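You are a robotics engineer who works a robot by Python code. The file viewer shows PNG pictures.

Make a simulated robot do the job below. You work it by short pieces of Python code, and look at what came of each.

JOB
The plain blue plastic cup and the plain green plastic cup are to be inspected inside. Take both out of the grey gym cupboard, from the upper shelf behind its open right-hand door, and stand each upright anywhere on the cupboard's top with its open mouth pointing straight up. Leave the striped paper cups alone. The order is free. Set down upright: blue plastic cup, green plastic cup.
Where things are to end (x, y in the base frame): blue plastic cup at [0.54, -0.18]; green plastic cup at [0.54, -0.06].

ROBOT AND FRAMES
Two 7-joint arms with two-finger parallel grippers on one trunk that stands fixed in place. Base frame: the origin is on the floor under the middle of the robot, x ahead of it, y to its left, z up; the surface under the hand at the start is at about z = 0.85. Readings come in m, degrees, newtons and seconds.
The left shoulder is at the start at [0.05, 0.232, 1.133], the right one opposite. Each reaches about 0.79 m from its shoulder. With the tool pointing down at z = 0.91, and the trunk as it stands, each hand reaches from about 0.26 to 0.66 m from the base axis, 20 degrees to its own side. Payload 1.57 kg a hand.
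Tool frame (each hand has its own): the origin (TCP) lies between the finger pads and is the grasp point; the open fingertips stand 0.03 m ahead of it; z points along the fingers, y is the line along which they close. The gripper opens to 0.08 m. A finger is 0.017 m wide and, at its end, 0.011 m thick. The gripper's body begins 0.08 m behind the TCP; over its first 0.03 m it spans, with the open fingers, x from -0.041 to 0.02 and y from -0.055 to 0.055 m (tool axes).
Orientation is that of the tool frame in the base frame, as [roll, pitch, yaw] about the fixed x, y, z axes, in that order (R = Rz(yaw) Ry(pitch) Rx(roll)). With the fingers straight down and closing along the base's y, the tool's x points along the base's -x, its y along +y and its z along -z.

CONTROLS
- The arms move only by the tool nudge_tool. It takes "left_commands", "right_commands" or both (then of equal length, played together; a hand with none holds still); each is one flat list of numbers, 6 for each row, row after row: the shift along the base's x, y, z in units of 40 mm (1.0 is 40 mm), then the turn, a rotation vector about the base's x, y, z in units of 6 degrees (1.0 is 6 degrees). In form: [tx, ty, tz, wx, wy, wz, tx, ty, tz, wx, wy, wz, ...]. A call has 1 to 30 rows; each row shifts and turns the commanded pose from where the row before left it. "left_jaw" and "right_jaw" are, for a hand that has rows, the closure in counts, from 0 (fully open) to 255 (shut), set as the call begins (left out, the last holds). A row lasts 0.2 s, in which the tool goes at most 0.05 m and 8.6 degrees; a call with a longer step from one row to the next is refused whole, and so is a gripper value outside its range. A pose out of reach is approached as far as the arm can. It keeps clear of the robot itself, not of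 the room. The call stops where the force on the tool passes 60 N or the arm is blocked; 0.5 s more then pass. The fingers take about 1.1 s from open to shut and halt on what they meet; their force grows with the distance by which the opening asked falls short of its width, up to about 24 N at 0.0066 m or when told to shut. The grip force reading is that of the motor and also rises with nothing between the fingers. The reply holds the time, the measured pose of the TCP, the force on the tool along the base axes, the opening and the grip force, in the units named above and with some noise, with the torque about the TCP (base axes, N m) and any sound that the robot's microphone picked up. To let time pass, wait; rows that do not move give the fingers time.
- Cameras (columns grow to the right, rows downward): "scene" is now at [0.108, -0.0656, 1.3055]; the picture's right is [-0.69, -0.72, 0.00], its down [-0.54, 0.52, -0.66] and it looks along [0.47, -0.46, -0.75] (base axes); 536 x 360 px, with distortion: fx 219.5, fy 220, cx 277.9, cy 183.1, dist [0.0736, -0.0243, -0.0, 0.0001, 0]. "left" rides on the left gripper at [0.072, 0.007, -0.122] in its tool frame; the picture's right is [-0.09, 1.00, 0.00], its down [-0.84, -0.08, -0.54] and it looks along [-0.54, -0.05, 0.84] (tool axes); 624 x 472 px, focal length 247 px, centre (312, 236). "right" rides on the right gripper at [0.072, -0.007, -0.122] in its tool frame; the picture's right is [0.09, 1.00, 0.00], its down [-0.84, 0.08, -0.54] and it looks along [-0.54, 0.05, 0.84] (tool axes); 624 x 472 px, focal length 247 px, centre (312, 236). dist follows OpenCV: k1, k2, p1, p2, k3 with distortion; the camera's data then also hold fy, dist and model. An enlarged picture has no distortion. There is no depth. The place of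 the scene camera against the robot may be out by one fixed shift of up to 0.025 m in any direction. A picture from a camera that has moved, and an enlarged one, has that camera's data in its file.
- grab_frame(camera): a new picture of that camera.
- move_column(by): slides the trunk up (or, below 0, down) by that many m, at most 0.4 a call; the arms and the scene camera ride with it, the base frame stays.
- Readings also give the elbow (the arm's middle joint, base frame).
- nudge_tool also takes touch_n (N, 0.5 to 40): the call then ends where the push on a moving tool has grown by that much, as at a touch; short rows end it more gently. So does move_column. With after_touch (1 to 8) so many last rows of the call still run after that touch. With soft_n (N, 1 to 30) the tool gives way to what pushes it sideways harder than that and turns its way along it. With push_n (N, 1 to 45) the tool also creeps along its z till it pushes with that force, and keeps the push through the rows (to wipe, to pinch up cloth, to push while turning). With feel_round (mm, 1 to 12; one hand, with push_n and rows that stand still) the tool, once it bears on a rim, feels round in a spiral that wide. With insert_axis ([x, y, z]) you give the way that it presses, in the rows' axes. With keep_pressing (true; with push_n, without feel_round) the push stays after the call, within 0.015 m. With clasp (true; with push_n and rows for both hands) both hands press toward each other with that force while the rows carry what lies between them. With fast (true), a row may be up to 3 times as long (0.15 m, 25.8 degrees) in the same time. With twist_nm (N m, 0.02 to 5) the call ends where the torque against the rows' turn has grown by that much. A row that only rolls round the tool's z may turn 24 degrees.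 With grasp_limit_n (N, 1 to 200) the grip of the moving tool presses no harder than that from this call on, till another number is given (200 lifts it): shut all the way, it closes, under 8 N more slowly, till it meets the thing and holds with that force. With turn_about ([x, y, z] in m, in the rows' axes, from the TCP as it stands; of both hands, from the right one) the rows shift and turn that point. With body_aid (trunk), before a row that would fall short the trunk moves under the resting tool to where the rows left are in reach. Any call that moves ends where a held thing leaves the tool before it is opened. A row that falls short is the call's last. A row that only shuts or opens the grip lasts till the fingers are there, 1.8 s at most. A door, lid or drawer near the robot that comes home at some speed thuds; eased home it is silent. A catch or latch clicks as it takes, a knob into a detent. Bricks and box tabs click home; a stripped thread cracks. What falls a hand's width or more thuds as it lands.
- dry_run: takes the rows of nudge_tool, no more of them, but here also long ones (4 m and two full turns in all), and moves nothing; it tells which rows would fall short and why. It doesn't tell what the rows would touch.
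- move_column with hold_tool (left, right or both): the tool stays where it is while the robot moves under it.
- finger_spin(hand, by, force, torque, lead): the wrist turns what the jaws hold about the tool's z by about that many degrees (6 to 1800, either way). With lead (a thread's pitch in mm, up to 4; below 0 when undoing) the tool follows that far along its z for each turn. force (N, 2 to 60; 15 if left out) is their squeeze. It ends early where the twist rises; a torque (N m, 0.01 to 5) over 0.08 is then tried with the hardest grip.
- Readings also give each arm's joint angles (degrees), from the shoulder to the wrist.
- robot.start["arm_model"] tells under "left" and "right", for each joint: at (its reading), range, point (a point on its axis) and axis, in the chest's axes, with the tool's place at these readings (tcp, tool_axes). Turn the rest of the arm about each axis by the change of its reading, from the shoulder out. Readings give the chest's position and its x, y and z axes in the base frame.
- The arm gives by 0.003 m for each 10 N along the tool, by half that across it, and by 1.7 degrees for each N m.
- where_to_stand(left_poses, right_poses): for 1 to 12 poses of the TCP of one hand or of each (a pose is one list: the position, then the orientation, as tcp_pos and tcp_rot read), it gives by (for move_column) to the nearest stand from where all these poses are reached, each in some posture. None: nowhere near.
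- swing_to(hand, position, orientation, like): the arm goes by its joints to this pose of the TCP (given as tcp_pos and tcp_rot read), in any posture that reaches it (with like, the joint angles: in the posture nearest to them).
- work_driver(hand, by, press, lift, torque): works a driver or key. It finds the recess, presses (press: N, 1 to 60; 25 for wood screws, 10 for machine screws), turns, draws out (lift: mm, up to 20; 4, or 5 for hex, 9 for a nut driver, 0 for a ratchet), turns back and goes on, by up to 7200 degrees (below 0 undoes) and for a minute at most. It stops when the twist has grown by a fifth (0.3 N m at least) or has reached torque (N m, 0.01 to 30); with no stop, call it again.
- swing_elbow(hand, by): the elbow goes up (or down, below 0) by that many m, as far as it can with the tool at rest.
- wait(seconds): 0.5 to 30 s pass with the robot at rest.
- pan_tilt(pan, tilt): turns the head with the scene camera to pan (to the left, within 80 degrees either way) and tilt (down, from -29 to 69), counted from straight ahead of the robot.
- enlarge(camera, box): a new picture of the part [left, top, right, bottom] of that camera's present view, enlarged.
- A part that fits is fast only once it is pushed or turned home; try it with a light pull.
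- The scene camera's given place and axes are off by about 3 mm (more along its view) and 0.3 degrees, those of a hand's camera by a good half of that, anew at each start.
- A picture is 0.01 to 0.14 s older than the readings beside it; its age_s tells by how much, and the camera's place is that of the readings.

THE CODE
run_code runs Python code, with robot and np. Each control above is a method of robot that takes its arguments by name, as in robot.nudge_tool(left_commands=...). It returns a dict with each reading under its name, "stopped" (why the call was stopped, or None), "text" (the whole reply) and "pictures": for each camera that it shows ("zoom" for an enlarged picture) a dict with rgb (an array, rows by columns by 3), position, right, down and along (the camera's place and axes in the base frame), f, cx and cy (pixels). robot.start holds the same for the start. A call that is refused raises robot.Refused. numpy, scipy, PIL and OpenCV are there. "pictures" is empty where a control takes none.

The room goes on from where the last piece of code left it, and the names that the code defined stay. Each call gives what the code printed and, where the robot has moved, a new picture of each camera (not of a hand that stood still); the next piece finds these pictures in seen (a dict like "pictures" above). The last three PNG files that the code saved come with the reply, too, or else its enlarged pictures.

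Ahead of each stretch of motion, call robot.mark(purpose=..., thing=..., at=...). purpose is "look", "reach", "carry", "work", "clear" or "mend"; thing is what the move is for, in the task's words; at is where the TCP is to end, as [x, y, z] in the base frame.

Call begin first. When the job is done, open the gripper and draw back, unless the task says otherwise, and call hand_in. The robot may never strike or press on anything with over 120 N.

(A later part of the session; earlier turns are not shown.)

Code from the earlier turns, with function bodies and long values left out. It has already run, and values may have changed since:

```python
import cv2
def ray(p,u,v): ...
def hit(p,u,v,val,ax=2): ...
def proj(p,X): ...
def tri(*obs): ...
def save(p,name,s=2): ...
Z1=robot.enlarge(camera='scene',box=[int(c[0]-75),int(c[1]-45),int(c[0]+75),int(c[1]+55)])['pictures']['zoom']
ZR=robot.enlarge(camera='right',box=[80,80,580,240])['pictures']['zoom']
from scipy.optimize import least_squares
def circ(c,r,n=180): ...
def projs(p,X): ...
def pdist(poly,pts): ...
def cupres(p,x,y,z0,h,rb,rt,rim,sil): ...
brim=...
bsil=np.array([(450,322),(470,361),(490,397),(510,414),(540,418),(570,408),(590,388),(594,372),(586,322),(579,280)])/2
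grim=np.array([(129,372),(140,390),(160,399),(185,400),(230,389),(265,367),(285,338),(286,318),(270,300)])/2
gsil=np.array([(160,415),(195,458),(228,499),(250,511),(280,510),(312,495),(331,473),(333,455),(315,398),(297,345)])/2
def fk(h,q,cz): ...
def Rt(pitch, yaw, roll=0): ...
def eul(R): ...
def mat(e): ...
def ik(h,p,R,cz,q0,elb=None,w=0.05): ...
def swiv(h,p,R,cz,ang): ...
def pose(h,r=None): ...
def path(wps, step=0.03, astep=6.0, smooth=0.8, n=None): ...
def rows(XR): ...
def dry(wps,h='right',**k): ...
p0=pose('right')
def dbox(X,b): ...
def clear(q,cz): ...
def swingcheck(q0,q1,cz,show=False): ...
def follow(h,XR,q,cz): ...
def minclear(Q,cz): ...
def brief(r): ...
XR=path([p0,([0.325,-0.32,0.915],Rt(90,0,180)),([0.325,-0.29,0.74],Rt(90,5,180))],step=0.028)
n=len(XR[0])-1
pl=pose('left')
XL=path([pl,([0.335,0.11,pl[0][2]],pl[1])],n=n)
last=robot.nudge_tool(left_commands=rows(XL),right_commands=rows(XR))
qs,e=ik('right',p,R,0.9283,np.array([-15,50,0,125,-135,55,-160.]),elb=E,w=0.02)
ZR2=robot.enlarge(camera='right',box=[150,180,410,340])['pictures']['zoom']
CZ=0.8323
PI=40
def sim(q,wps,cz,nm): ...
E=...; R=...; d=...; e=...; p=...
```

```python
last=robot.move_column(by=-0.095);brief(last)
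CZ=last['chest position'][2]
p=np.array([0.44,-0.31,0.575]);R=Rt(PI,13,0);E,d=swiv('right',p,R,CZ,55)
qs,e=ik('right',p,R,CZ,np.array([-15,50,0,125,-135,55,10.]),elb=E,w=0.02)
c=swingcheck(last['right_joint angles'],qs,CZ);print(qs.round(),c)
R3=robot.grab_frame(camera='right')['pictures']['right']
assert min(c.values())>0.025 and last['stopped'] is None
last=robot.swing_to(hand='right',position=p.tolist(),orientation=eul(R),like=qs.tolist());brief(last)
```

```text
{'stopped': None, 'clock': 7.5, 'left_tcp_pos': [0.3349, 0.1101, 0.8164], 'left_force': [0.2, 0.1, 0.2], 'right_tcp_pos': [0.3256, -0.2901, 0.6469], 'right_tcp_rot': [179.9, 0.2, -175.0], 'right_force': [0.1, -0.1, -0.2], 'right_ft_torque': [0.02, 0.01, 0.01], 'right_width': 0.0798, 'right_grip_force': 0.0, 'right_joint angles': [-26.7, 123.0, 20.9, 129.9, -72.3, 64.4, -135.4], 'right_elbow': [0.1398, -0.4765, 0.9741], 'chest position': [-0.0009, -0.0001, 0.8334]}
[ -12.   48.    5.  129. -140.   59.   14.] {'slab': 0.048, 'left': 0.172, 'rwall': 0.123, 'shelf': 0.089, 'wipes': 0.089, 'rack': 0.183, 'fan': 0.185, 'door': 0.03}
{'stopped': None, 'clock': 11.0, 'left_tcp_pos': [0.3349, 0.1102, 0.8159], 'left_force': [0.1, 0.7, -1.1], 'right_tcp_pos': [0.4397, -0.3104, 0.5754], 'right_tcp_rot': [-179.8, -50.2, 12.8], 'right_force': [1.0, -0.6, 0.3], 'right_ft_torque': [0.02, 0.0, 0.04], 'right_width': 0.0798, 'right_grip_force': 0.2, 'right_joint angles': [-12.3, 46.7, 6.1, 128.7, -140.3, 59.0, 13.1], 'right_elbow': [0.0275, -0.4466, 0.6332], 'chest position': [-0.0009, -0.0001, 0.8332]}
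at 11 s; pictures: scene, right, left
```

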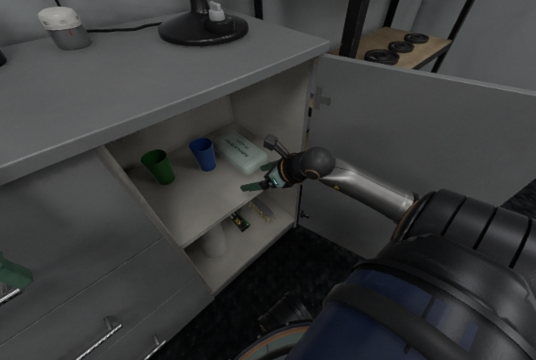

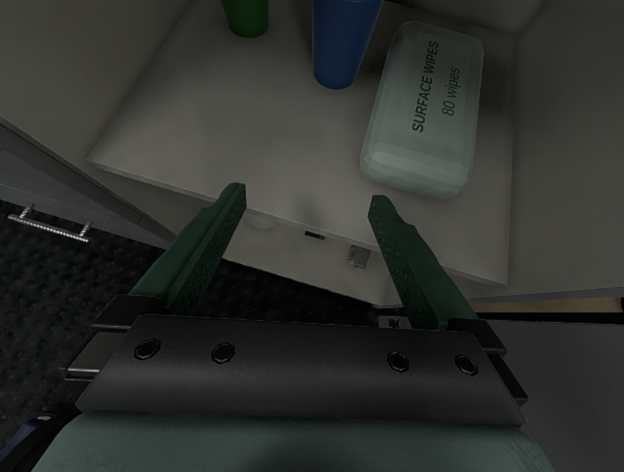

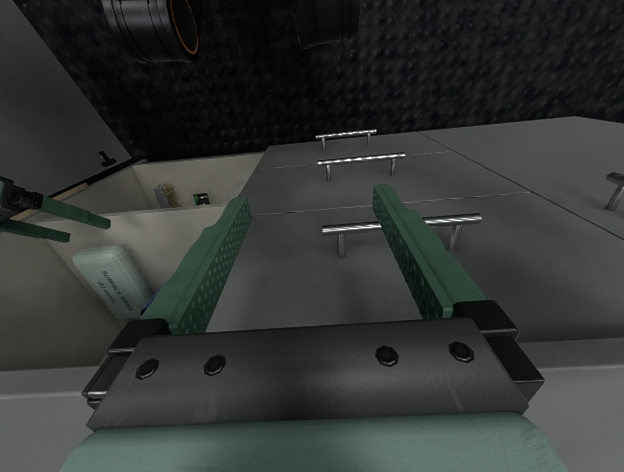

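```python
R4=seen['right'];S4=seen['scene']
ZR4=robot.enlarge(camera='right',box=[200,0,500,210])['pictures']['zoom']
ZS4=robot.enlarge(camera='scene',box=[125,115,245,195])['pictures']['zoom']
def bright(p,g=1.8): return np.clip(p['rgb'].astype(float)*g,0,255)
save(bright(ZR4),'a.png',2);save(bright(ZS4),'b.png',2);save(bright(R4),'c.png',2)
print('shelfL',tri((R4,87,159),(ZR,970/2.2,421/2.2)),'shelfR',tri((R4,508,282),(ZR2,39,89)))
```

```text
shelfL (array([ 0.4698, -0.0781,  0.4886]), [0.0016, 0.0016]) shelfR (array([ 0.4906, -0.5334,  0.4404]), [0.0023, 0.0023])
at 11 s; pictures: a.png, b.png, c.png
```

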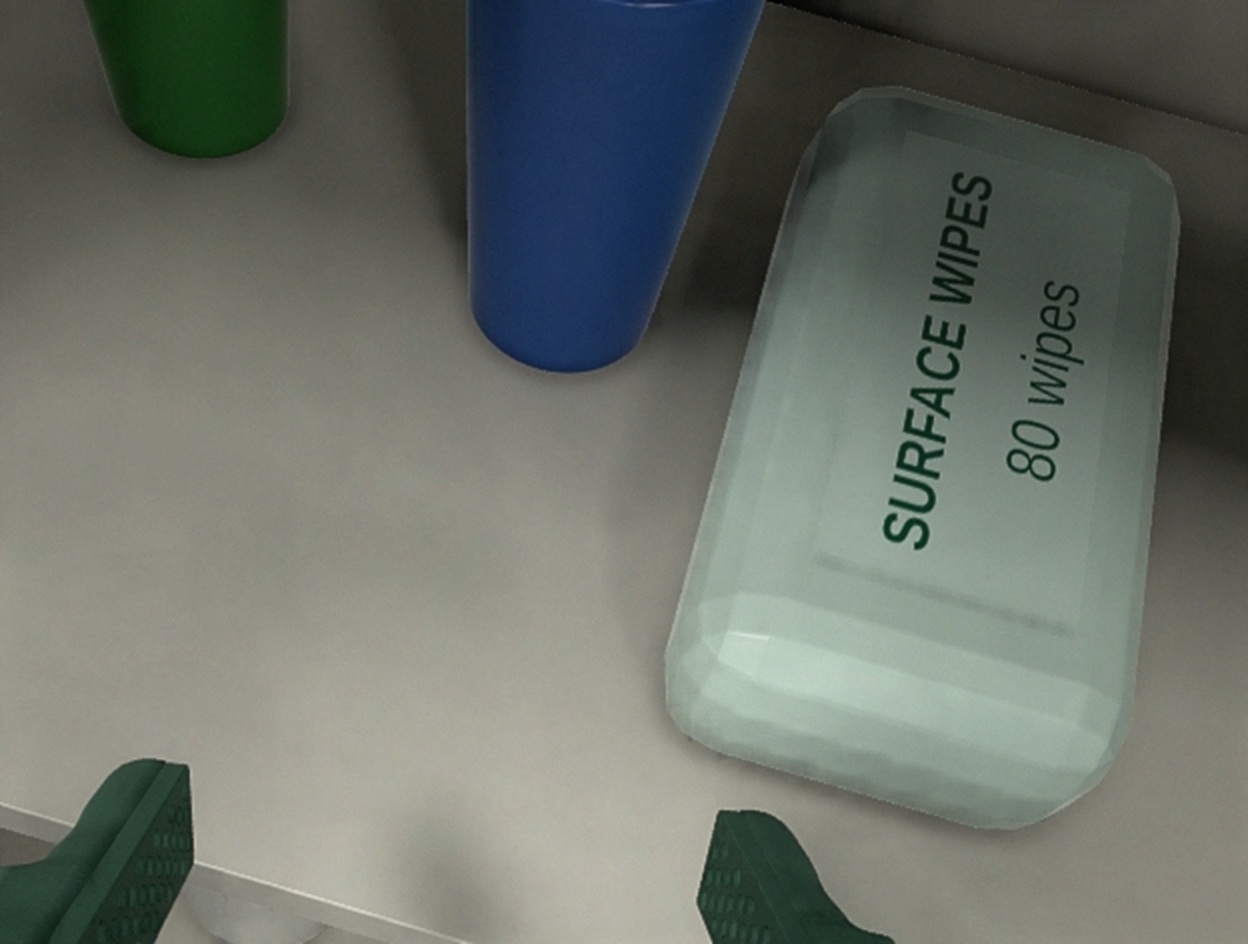

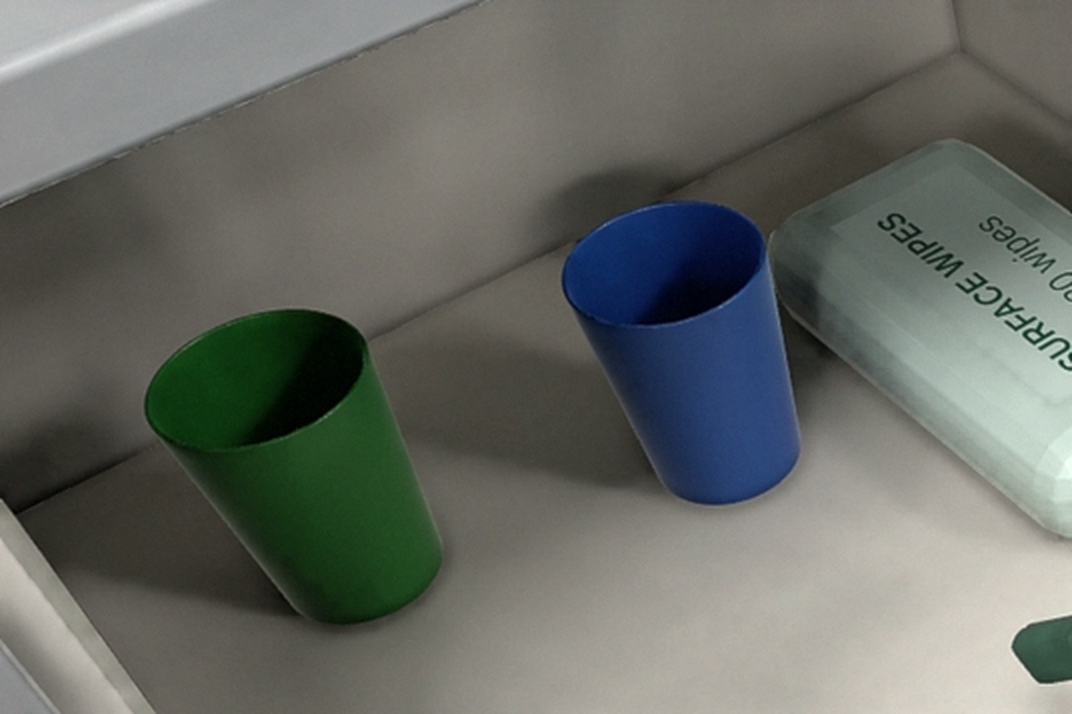

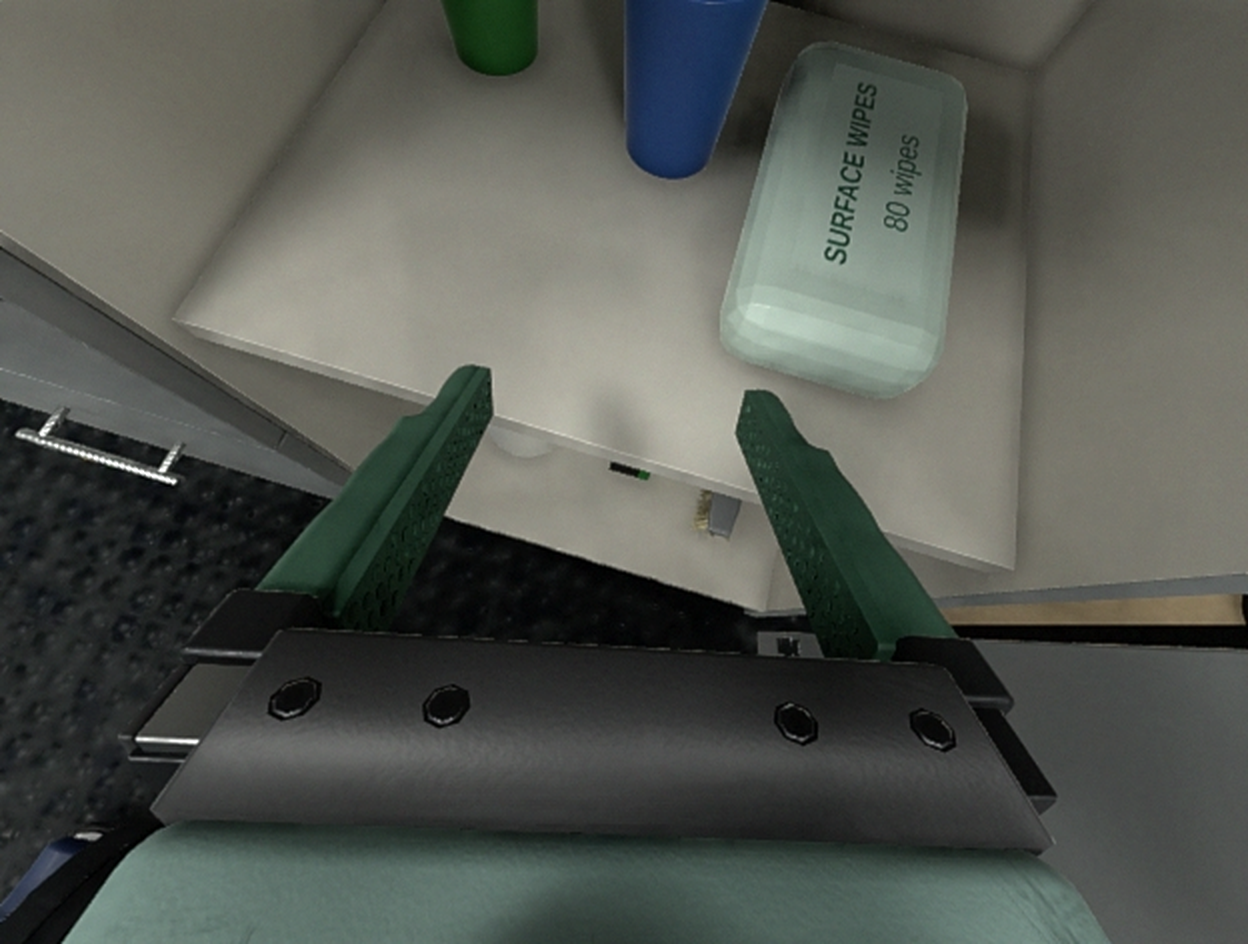

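```python
A=lambda *p:np.array(p,float)
obs=[('b',Z1,1,brim,bsil),('g',Z1,1,grim,gsil),
('b',ZS4,1,A((562,280),(575,248),(610,220),(680,201),(730,209),(760,230),(766,252),(745,286),(700,314),(640,325),(600,321),(572,304))/2,A((600,358),(630,415),(660,476),(685,499),(722,504),(765,493),(795,468),(801,450),(789,375),(777,305))/2),
('g',ZS4,1,A((145,405),(160,365),(205,331),(285,309),(335,316),(362,335),(366,362),(340,405),(290,435),(225,449),(175,445),(152,428))/2,A((200,492),(245,550),(288,603),(312,620),(345,625),(395,611),(430,586),(442,558),(417,480),(388,398))/2),
('b',ZR4,0,A((650,5),)/2,A((467,20),(468,150),(469,290),(480,330),(520,363),(570,373),(615,362),(641,338),(680,235),(720,130),(760,20))/2),
('g',ZR4,0,np.zeros((0,2)),A((88,10),(103,65),(120,118),(150,145),(205,157),(255,147),(284,120),(288,80),(288,10))/2),
('b',ZR2,0,np.zeros((0,2)),A((287,378),(295,350),(302,324),(312,314),(328,311),(345,315),(357,327),(360,350),(362,380))),
('g',ZR2,0,np.zeros((0,2)),A((428,385),(430,370),(440,361),(455,359),(472,363),(483,374),(487,390)))]
def res(q):
    o=[]
    for c,p,sc,rim,sil in obs:
        p=dict(p);p['position']=p['position']+sc*q[8:11]
        x,y=q[0:2] if c=='b' else q[2:4]
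        o+=list(np.array(cupres(p,x,y,*q[4:8],rim,sil))/p['f']*500)
    return np.r_[o,(q[8:11]-[0.005,-0.007,0.005])*100]
s=least_squares(res,[0.69,-0.286,0.73,-0.153,0.46,0.096,0.028,0.036,0.005,-0.007,0.005],diff_step=2e-3,x_scale=0.01)
print(s.x,np.abs(s.fun).max(),s.fun.std())
for z in (0.455,0.465,0.475): print(z,hit(R4,87,159,z),hit(R4,508,284,z),hit(ZR2,38,81,z),hit(ZR,970/2.2,421/2.2,z))
print('S',tri((ZR4,906/2,531/2),(ZR2,208,275)),'8',tri((ZR4,1031/2,467/2),(ZR2,175,299)))
print('wipes side',[hit(ZR4,u/2,v/2,0.485) for u,v in((668,640),(740,370),(800,165))])
```

```text
[ 0.6759 -0.276   0.7177 -0.1478  0.4792  0.0941  0.027   0.0347  0.0048 -0.0031  0.0107] 3.999383308406536 1.3065695017703256
0.455 [ 0.4834 -0.0427  0.455 ] [ 0.4851 -0.5235  0.455 ] [ 0.4737 -0.5236  0.455 ] [ 0.4753 -0.0609  0.455 ]
0.465 [ 0.4798 -0.0533  0.465 ] [ 0.4814 -0.5152  0.465 ] [ 0.4683 -0.5181  0.465 ] [ 0.4732 -0.066   0.465 ]
0.475 [ 0.4762 -0.0639  0.475 ] [ 0.4778 -0.5069  0.475 ] [ 0.4629 -0.5127  0.475 ] [ 0.4711 -0.071   0.475 ]
S (array([ 0.6274, -0.3904,  0.4776]), [0.0036, 0.0036]) 8 (array([ 0.6384, -0.4124,  0.4988]), [0.0031, 0.0031])
wipes side [array([ 0.5682, -0.3317,  0.485 ]), array([ 0.6636, -0.3312,  0.485 ]), array([ 0.7517, -0.3323,  0.485 ])]
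at 11 s; pictures: none, as the robot has not moved
```

```python
cmd=(np.array([0.44,-0.31,0.575]),Rt(PI,13))
def go(wps,step=0.03,astep=6.,smooth=0.8,n=None,check=True,**k):
    global last,cmd
    XR=path([cmd]+wps,step=step,astep=astep,smooth=smooth,n=n);rw=rows(XR)
    if check:
        d=robot.dry_run(right_commands=rw)['text']
        assert d.startswith('every'),d
    last=robot.nudge_tool(right_commands=rw,**k);brief(last)
    cmd=(np.array(wps[-1][0],float),wps[-1][1]) if last['stopped'] is None else pose('right')
    return last
go([([0.60,-0.282,0.565],Rt(PI,4))])
R5=robot.grab_frame(camera='right')['pictures']['right']
save(bright(R5,1.5),'a.png',2)
```

```text
{'stopped': None, 'clock': 12.8, 'left_tcp_pos': [0.3348, 0.1106, 0.816], 'left_force': [-0.6, 0.4, 0.5], 'right_tcp_pos': [0.5998, -0.2814, 0.5639], 'right_tcp_rot': [179.8, -49.9, 3.9], 'right_force': [0.8, -0.2, 0.2], 'right_ft_torque': [0.01, 0.04, 0.0], 'right_width': 0.0798, 'right_grip_force': 0.1, 'right_joint angles': [26.0, 29.4, -17.1, 96.4, -156.9, 63.9, 16.1], 'right_elbow': [0.1818, -0.372, 0.6082], "right joints allow a turn about the tool's z of": [170.0, -280.0], 'chest position': [-0.0009, -0.0001, 0.8332]}
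["right joints allow a turn about the tool's z of: [170.0, -280.0]"]
at 13 s; pictures: scene, right, a.png
```

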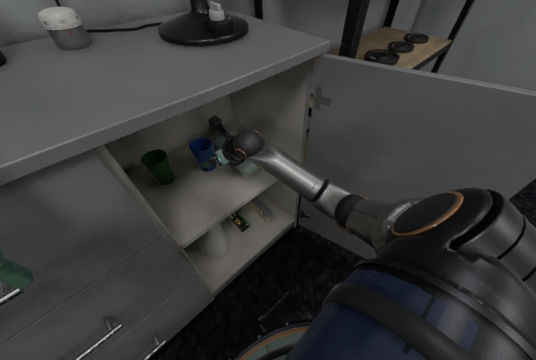

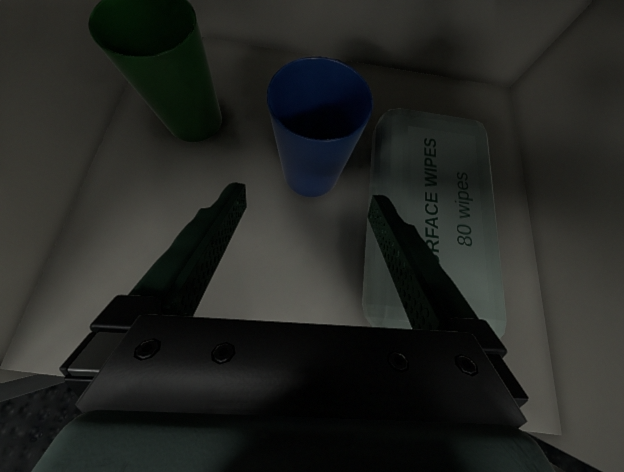

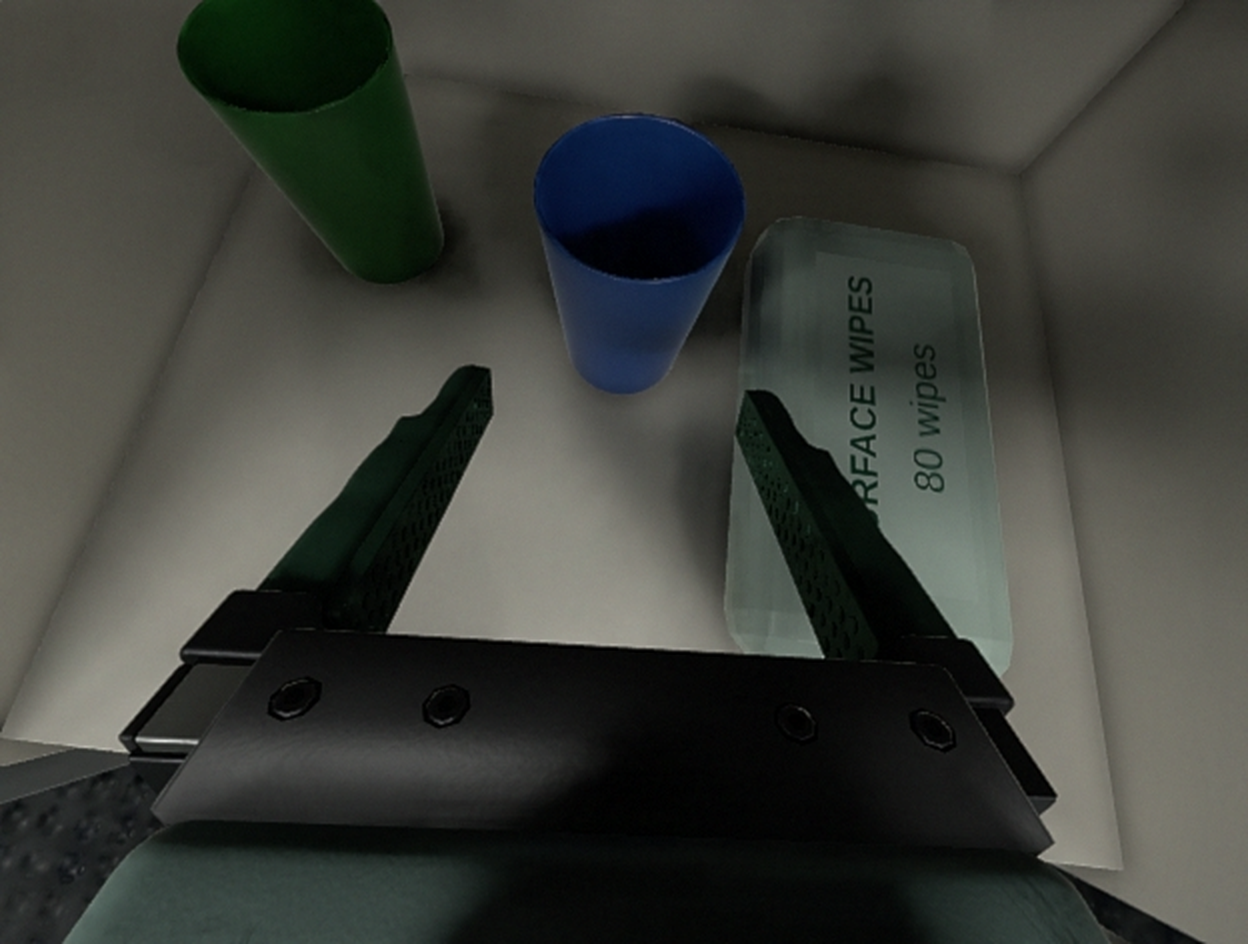

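```python
o5=[('b',R5,0,A((534,195),(545,155),(580,125),(635,113),(690,126),(730,163),(745,205),(733,245),(695,272),(640,280),(590,267),(550,235))/2,A((548,268),(560,322),(571,362),(590,386),(620,394),(652,387),(672,365),(695,322),(720,272))/2),
('g',R5,0,A((177,48),(185,20),(200,3),(376,3),(390,30),(385,62),(350,95),(290,113),(235,108),(195,88))/2,A((225,123),(270,178),(320,238),(352,273),(385,284),(420,274),(440,252),(442,230),(425,160),(405,85))/2)]
allobs=obs
for sel in (allobs[:6]+o5,allobs[4:6]+o5):
    obs=sel
    s=least_squares(res,[0.68,-0.277,0.72,-0.148,0.47,0.096,0.028,0.036,0.005,-0.007,0.005],diff_step=1e-3,x_scale=0.01)
    print(s.x,np.abs(s.fun).max(),s.fun.std())
print('shelfR',tri((R4,508,284),(R5,1123/2,869/2)),'shelfL',tri((R4,87,159),(R5,0,737/2)))
print('8',tri((ZR4,1031/2,467/2),(R5,930/2,484/2)),'S',tri((ZR4,971/2,185/2),(R5,860/2,285/2)))
print('wipes side',[hit(R5,u/2,v/2,0.485) for u,v in((726,610),(740,370),(745,275))])
t,R=pose('right');print([proj(R5,t+R@np.array([x,y,.03]))*2 for y in(-.04,.04) for x in (.0085,-.0085)])
```

```text
[ 0.6939 -0.2728  0.738  -0.1373  0.4657  0.099   0.0288  0.0365 -0.0044  0.0107  0.025 ] 1.9959890424417204 0.6150692112883193
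[ 0.694  -0.2728  0.7383 -0.1371  0.4655  0.099   0.0289  0.0366  0.005  -0.007   0.005 ] 1.727751690796304 0.7392051457902957
shelfR (array([ 0.481 , -0.5143,  0.466 ]), [0.0001, 0.0001]) shelfL (array([ 0.4795, -0.0541,  0.4661]), [0.0003, 0.0003])
8 (array([ 0.6207, -0.4031,  0.5173]), [0.0004, 0.0004]) S (array([ 0.7112, -0.3758,  0.5172]), [0.0005, 0.0005])
wipes side [array([ 0.5634, -0.333 ,  0.485 ]), array([ 0.6784, -0.3324,  0.485 ]), array([ 0.7349, -0.3319,  0.485 ])]
[array([512.7158, 372.6376]), array([514.1632, 418.9401]), array([752.2206, 393.6237]), array([741.1094, 437.8205])]
at 13 s; pictures: none, as the robot has not moved
```

```python
robot.mark(purpose='reach',thing='blue plastic cup',at=[0.691,-0.2776,0.524])
go([([0.645,-0.2808,0.538],Rt(PI,4)),([0.691,-0.2776,0.524],Rt(PI,4))],step=0.018)
R6=robot.grab_frame(camera='right')['pictures']['right']
save(bright(R6,2.2),'a.png',2)
```

```text
{'stopped': None, 'clock': 14.6, 'left_tcp_pos': [0.3348, 0.1106, 0.816], 'left_force': [0.3, -0.2, -0.2], 'right_tcp_pos': [0.6919, -0.2783, 0.5239], 'right_tcp_rot': [179.8, -49.9, 4.0], 'right_force': [-0.8, -0.3, -0.4], 'right_ft_torque': [0.02, -0.01, -0.02], 'right_width': 0.0798, 'right_grip_force': 0.0, 'right_joint angles': [41.4, 20.2, -22.5, 63.2, -156.0, 48.5, 7.5], 'right_elbow': [0.249, -0.326, 0.6356], "right joints allow a turn about the tool's z of": [180.0, -280.0], 'chest position': [-0.0009, -0.0001, 0.8332]}
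["right joints allow a turn about the tool's z of: [180.0, -280.0]"]
at 15 s; pictures: scene, right, a.png
```

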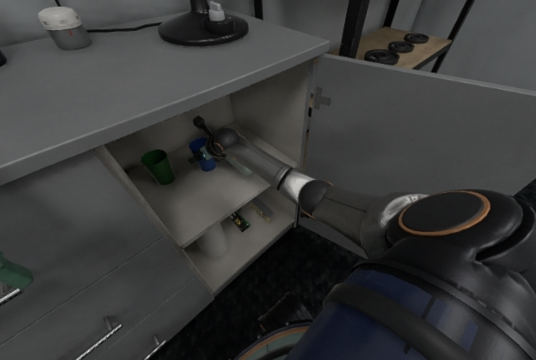

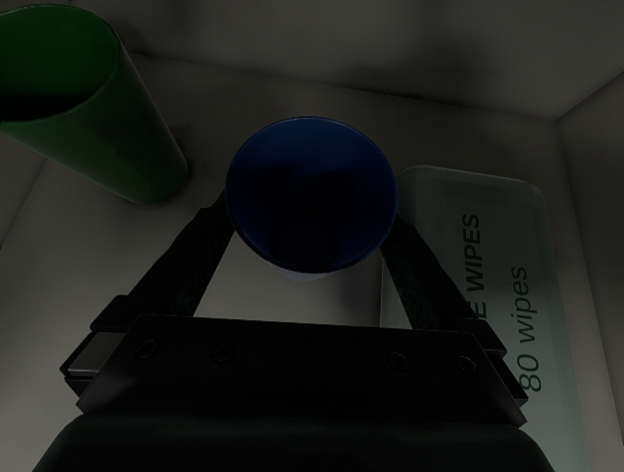

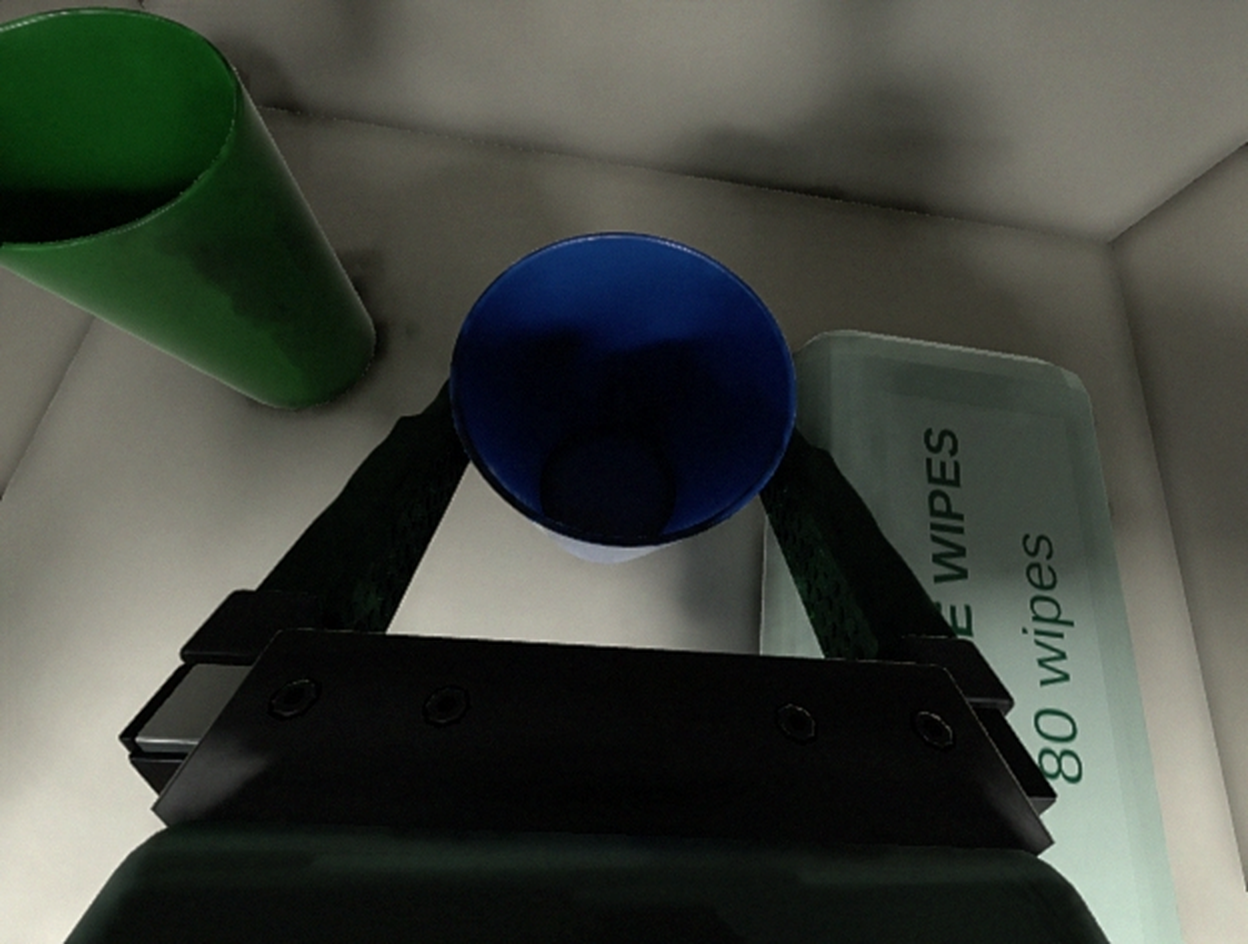

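```python
last=robot.nudge_tool(right_commands=[0]*6,right_jaw=255,grasp_limit_n=12);brief(last)
R7=robot.grab_frame(camera='right')['pictures']['right']
save(bright(R7,2.2),'a.png',2)
```

```text
{'stopped': None, 'clock': 15.6, 'left_tcp_pos': [0.3348, 0.1106, 0.816], 'left_force': [0.1, -0.5, 0.5], 'right_tcp_pos': [0.6918, -0.2782, 0.5237], 'right_tcp_rot': [179.9, -49.9, 4.0], 'right_force': [0.4, -0.7, 0.3], 'right_mean force': [-0.21, 0.16, 0.25], 'right_ft_torque': [0.0, 0.04, -0.02], 'right_width': 0.0679, 'right_grip_force': 11.3, 'right_joint angles': [41.4, 20.2, -22.5, 63.2, -156.0, 48.4, 7.5], 'right_elbow': [0.2479, -0.3251, 0.6398], "right joints allow a turn about the tool's z of": [180.0, -280.0], 'chest position': [-0.0009, -0.0001, 0.8332]}
["right joints allow a turn about the tool's z of: [180.0, -280.0]"]
at 16 s; pictures: scene, right, a.png
```

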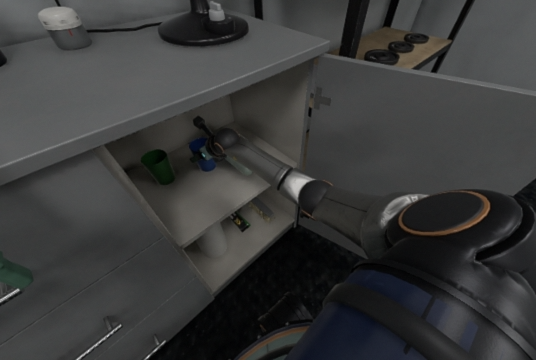

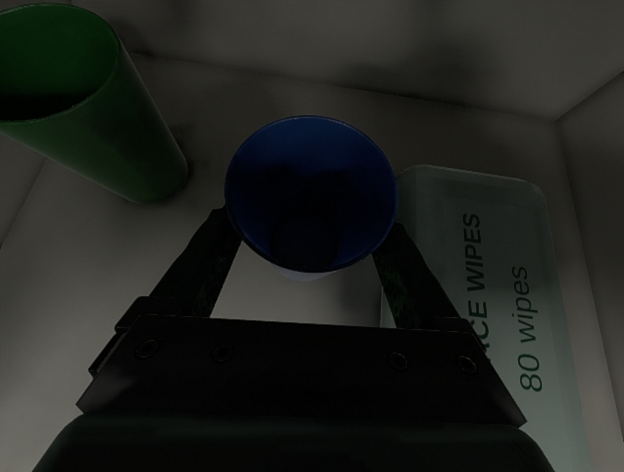

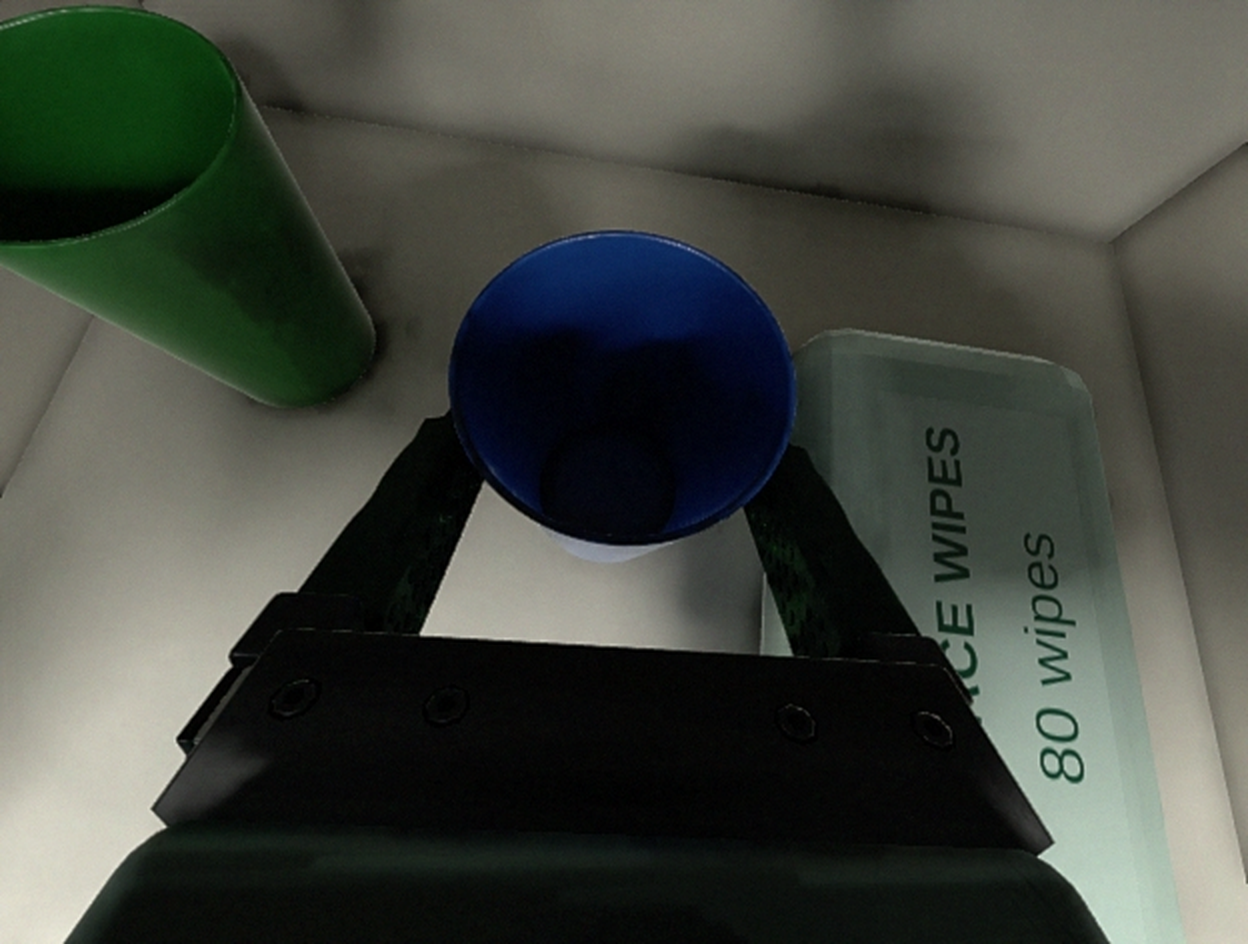

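```python
W=[([0.682,-0.277,0.562],Rt(PI,4)),([0.50,-0.27,0.575],Rt(PI,20)),([0.352,-0.26,0.58],Rt(PI,35))]
q=sim(np.array(last['right_joint angles']),W,CZ,'out')
print(min(clear(q,CZ+d)['slab'] for d in np.linspace(0,.37,38)))
robot.mark(purpose='carry',thing='blue plastic cup',at=[0.54,-0.18,0.91])
go(W,step=0.028,smooth=0.6)
```

```text
out [ -35.   50.   21.  139. -118.   52.  -11.] min q5,q7 -156.0 -11.0 max q4 139.0 dq 9.0 [-0.0399 -0.4622  0.6719] {'slab': 0.051, 'left': 0.134, 'rwall': 0.15, 'shelf': 0.038, 'wipes': 0.018, 'rack': 0.209, 'fan': 0.109, 'door': 0.101}
0.02729912665002837
{'stopped': 'stopped in row 10 (right hand): the held thing left the tool; the commanded pose is now the measured one', 'clock': 18.2, 'left_tcp_pos': [0.3348, 0.1105, 0.816], 'left_force': [-0.4, 0.2, 0.7], 'right_tcp_pos': [0.4634, -0.2668, 0.5743], 'right_tcp_rot': [179.8, -50.3, 24.0], 'right_force': [0.5, -0.3, -0.7], 'right_ft_torque': [-0.04, 0.04, -0.01], 'right_width': 0.0385, 'right_grip_force': 0.0, 'right_joint angles': [-0.8, 48.0, -4.7, 123.4, -133.3, 57.5, 5.1], 'right_elbow': [0.0662, -0.451, 0.6331], "right joints allow a turn about the tool's z of": [130.0, -210.0], 'chest position': [-0.0005, 0.0007, 0.8335]}
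["right joints allow a turn about the tool's z of: [130.0, -210.0]", 'stopped in row 10 (right hand): the held thing left the tool; the commanded pose is now the measured one']
at 18 s; pictures: scene, right
```

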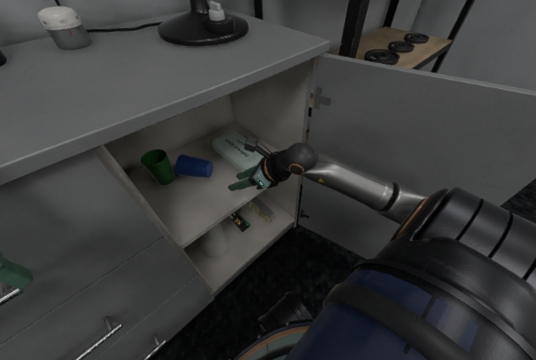

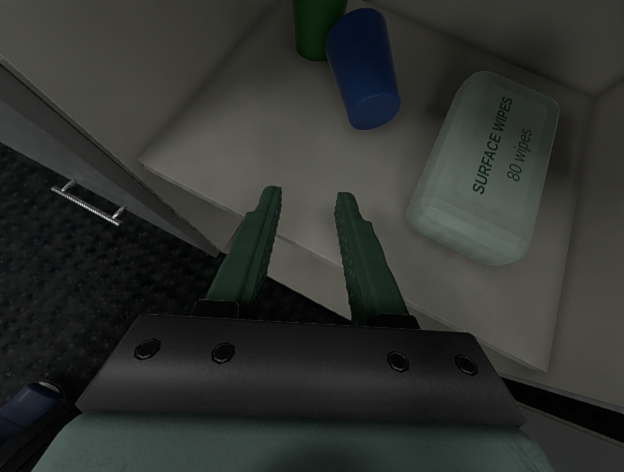

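```python
print(last['text'])
R8=seen['right']
import time
time.sleep(2)
g=robot.grab_frame(camera='right');R9=g['pictures']['right'];print(g['text'])
ZR9=robot.enlarge(camera='right',box=[240,0,460,166])['pictures']['zoom']
ZS9=robot.enlarge(camera='scene',box=[125,125,245,205])['pictures']['zoom']
save(bright(ZR9,2),'a.png',2);save(bright(ZS9),'b.png',2);save(bright(R9),'c.png',2)
```

```text
clock: 18.2
left_tcp_pos: [0.3348, 0.1105, 0.816]
left_tcp_rot: [180.0, 0.1, -179.9]
left_force: [-0.4, 0.2, 0.7]
left_ft_torque: [-0.02, 0.01, 0.0]
left_width: 0.0801
left_grip_force: 0.1
left_joint angles: [117.5, 33.9, -82.3, 109.9, 120.0, -102.8, 81.1]
left_elbow: [0.2737, 0.3797, 0.9527]
right_tcp_pos: [0.4634, -0.2668, 0.5743]
right_tcp_rot: [179.8, -50.3, 24.0]
right_force: [0.5, -0.3, -0.7]
right_ft_torque: [-0.04, 0.04, -0.01]
right_width: 0.0385
right_grip_force: 0.0
right_joint angles: [-0.8, 48.0, -4.7, 123.4, -133.3, 57.5, 5.1]
right_elbow: [0.0662, -0.451, 0.6331]
right joints allow a turn about the tool's z of: [130.0, -210.0]
trunk travel left (down, up): [-0.001, 0.442]
chest position: [-0.0005, 0.0007, 0.8335]
chest axes: [[1.0, 0.0, 0.0], [0.0, 1.0, 0.0], [0.0, 0.0, 1.0]]
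head pan, tilt: [-44.0, 48.9]
stopped in row 10 (right hand): the held thing left the tool; the commanded pose is now the measured one
taken
at 20 s; pictures: a.png, b.png, c.png
```

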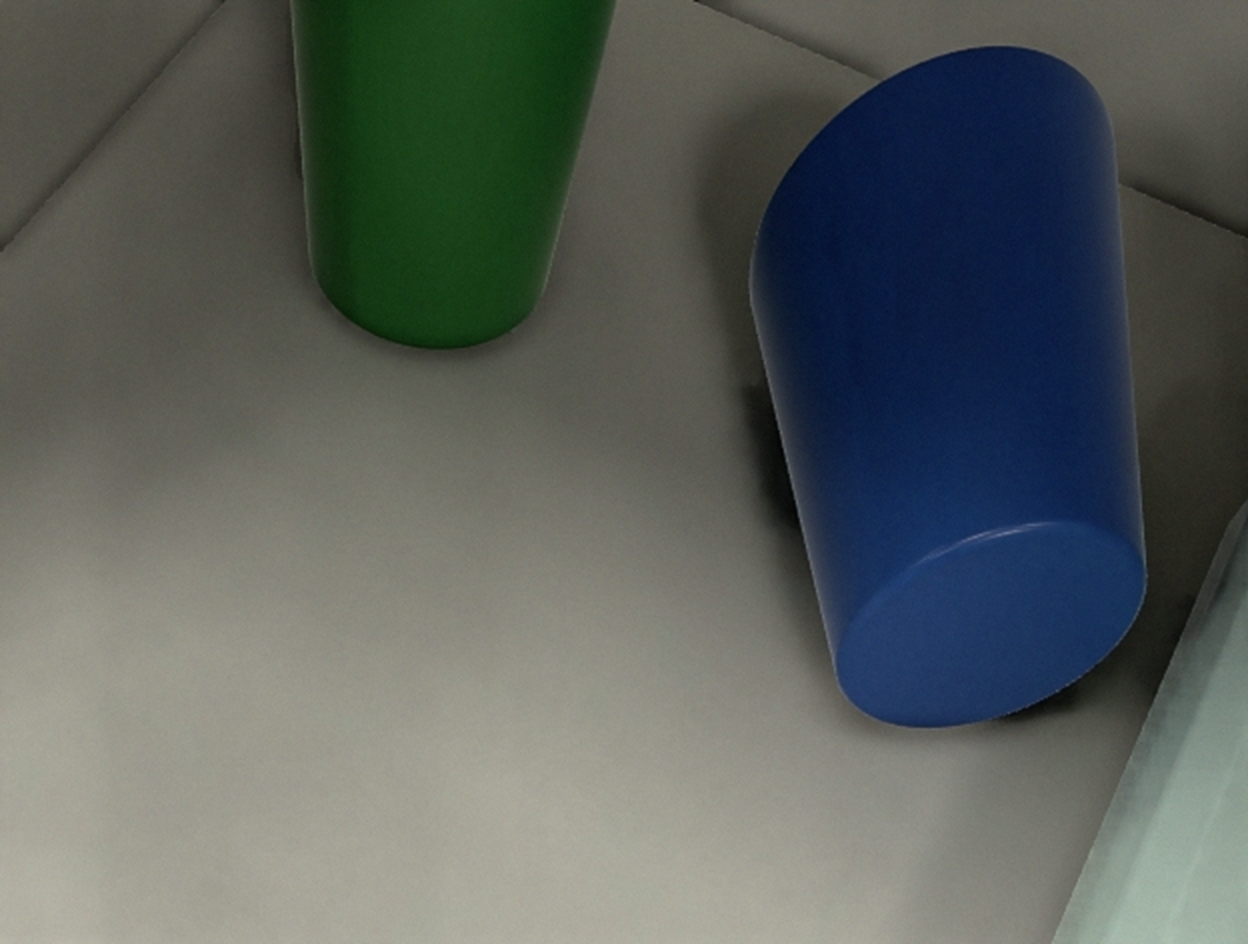

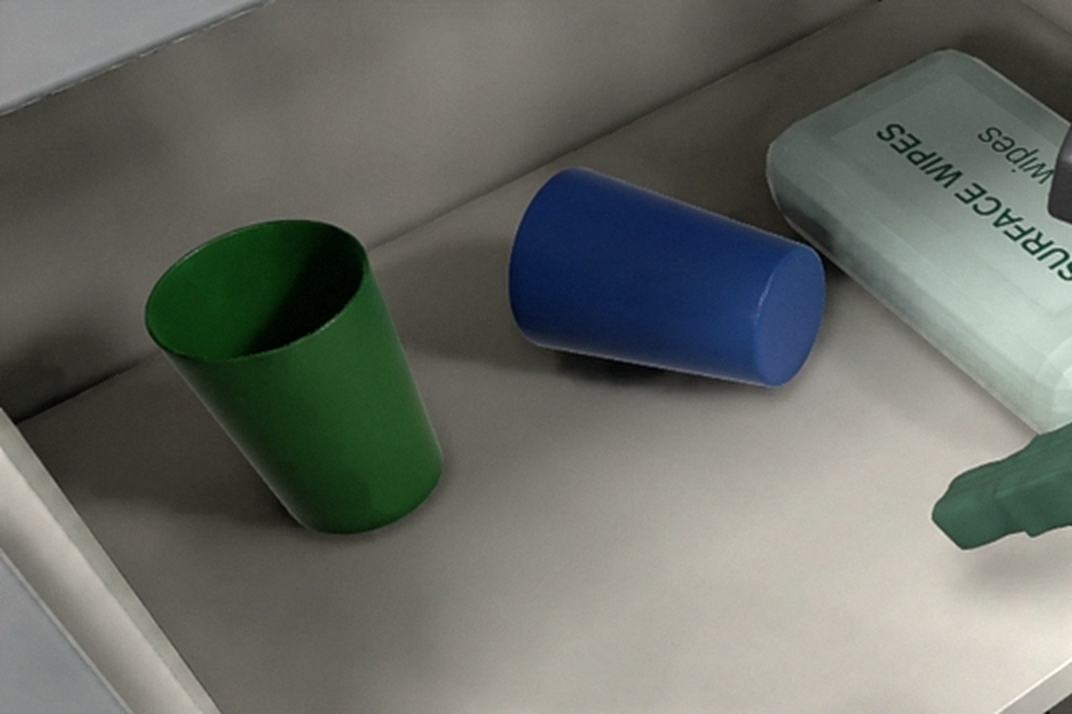

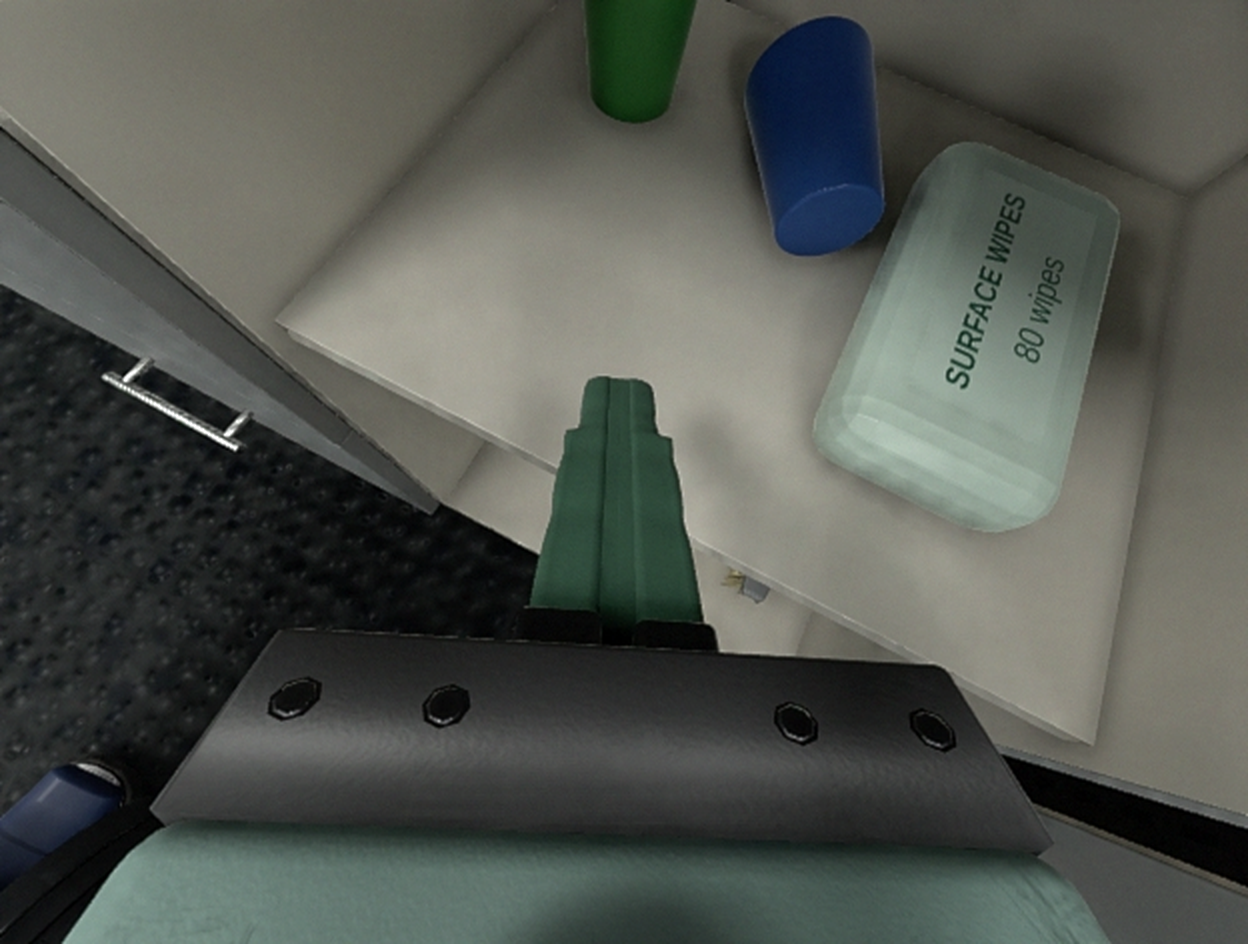

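```python
def bluemask(p):
    a=cv2.GaussianBlur(p['rgb'].astype(np.float32),(0,0),1.0)
    m=((a[...,2]>a[...,0]*1.5+4)&(a[...,2]>a[...,1]*1.2+2)).astype(np.uint8)
    return m
def contour(m):
    cs,_=cv2.findContours(m,cv2.RETR_EXTERNAL,cv2.CHAIN_APPROX_NONE);return max(cs,key=cv2.contourArea)[:,0].astype(float)
print(contour(bluemask(ZR9)).mean(0))
for i in range(3):
    g=robot.enlarge(camera='right',box=[240,0,460,166]);ZR10=g['pictures']['zoom'];print(contour(bluemask(ZR10)).mean(0));time.sleep(1)
ZS10=robot.enlarge(camera='scene',box=[125,125,245,205])['pictures']['zoom']
save(bright(ZR10,2),'a.png',1.5);save(bright(ZS10),'b.png',1.5)
```

```text
[480.394  194.2819]
[480.4849 194.4318]
[480.4813 194.4343]
[480.5458 194.606 ]
at 20 s; pictures: a.png, b.png
```

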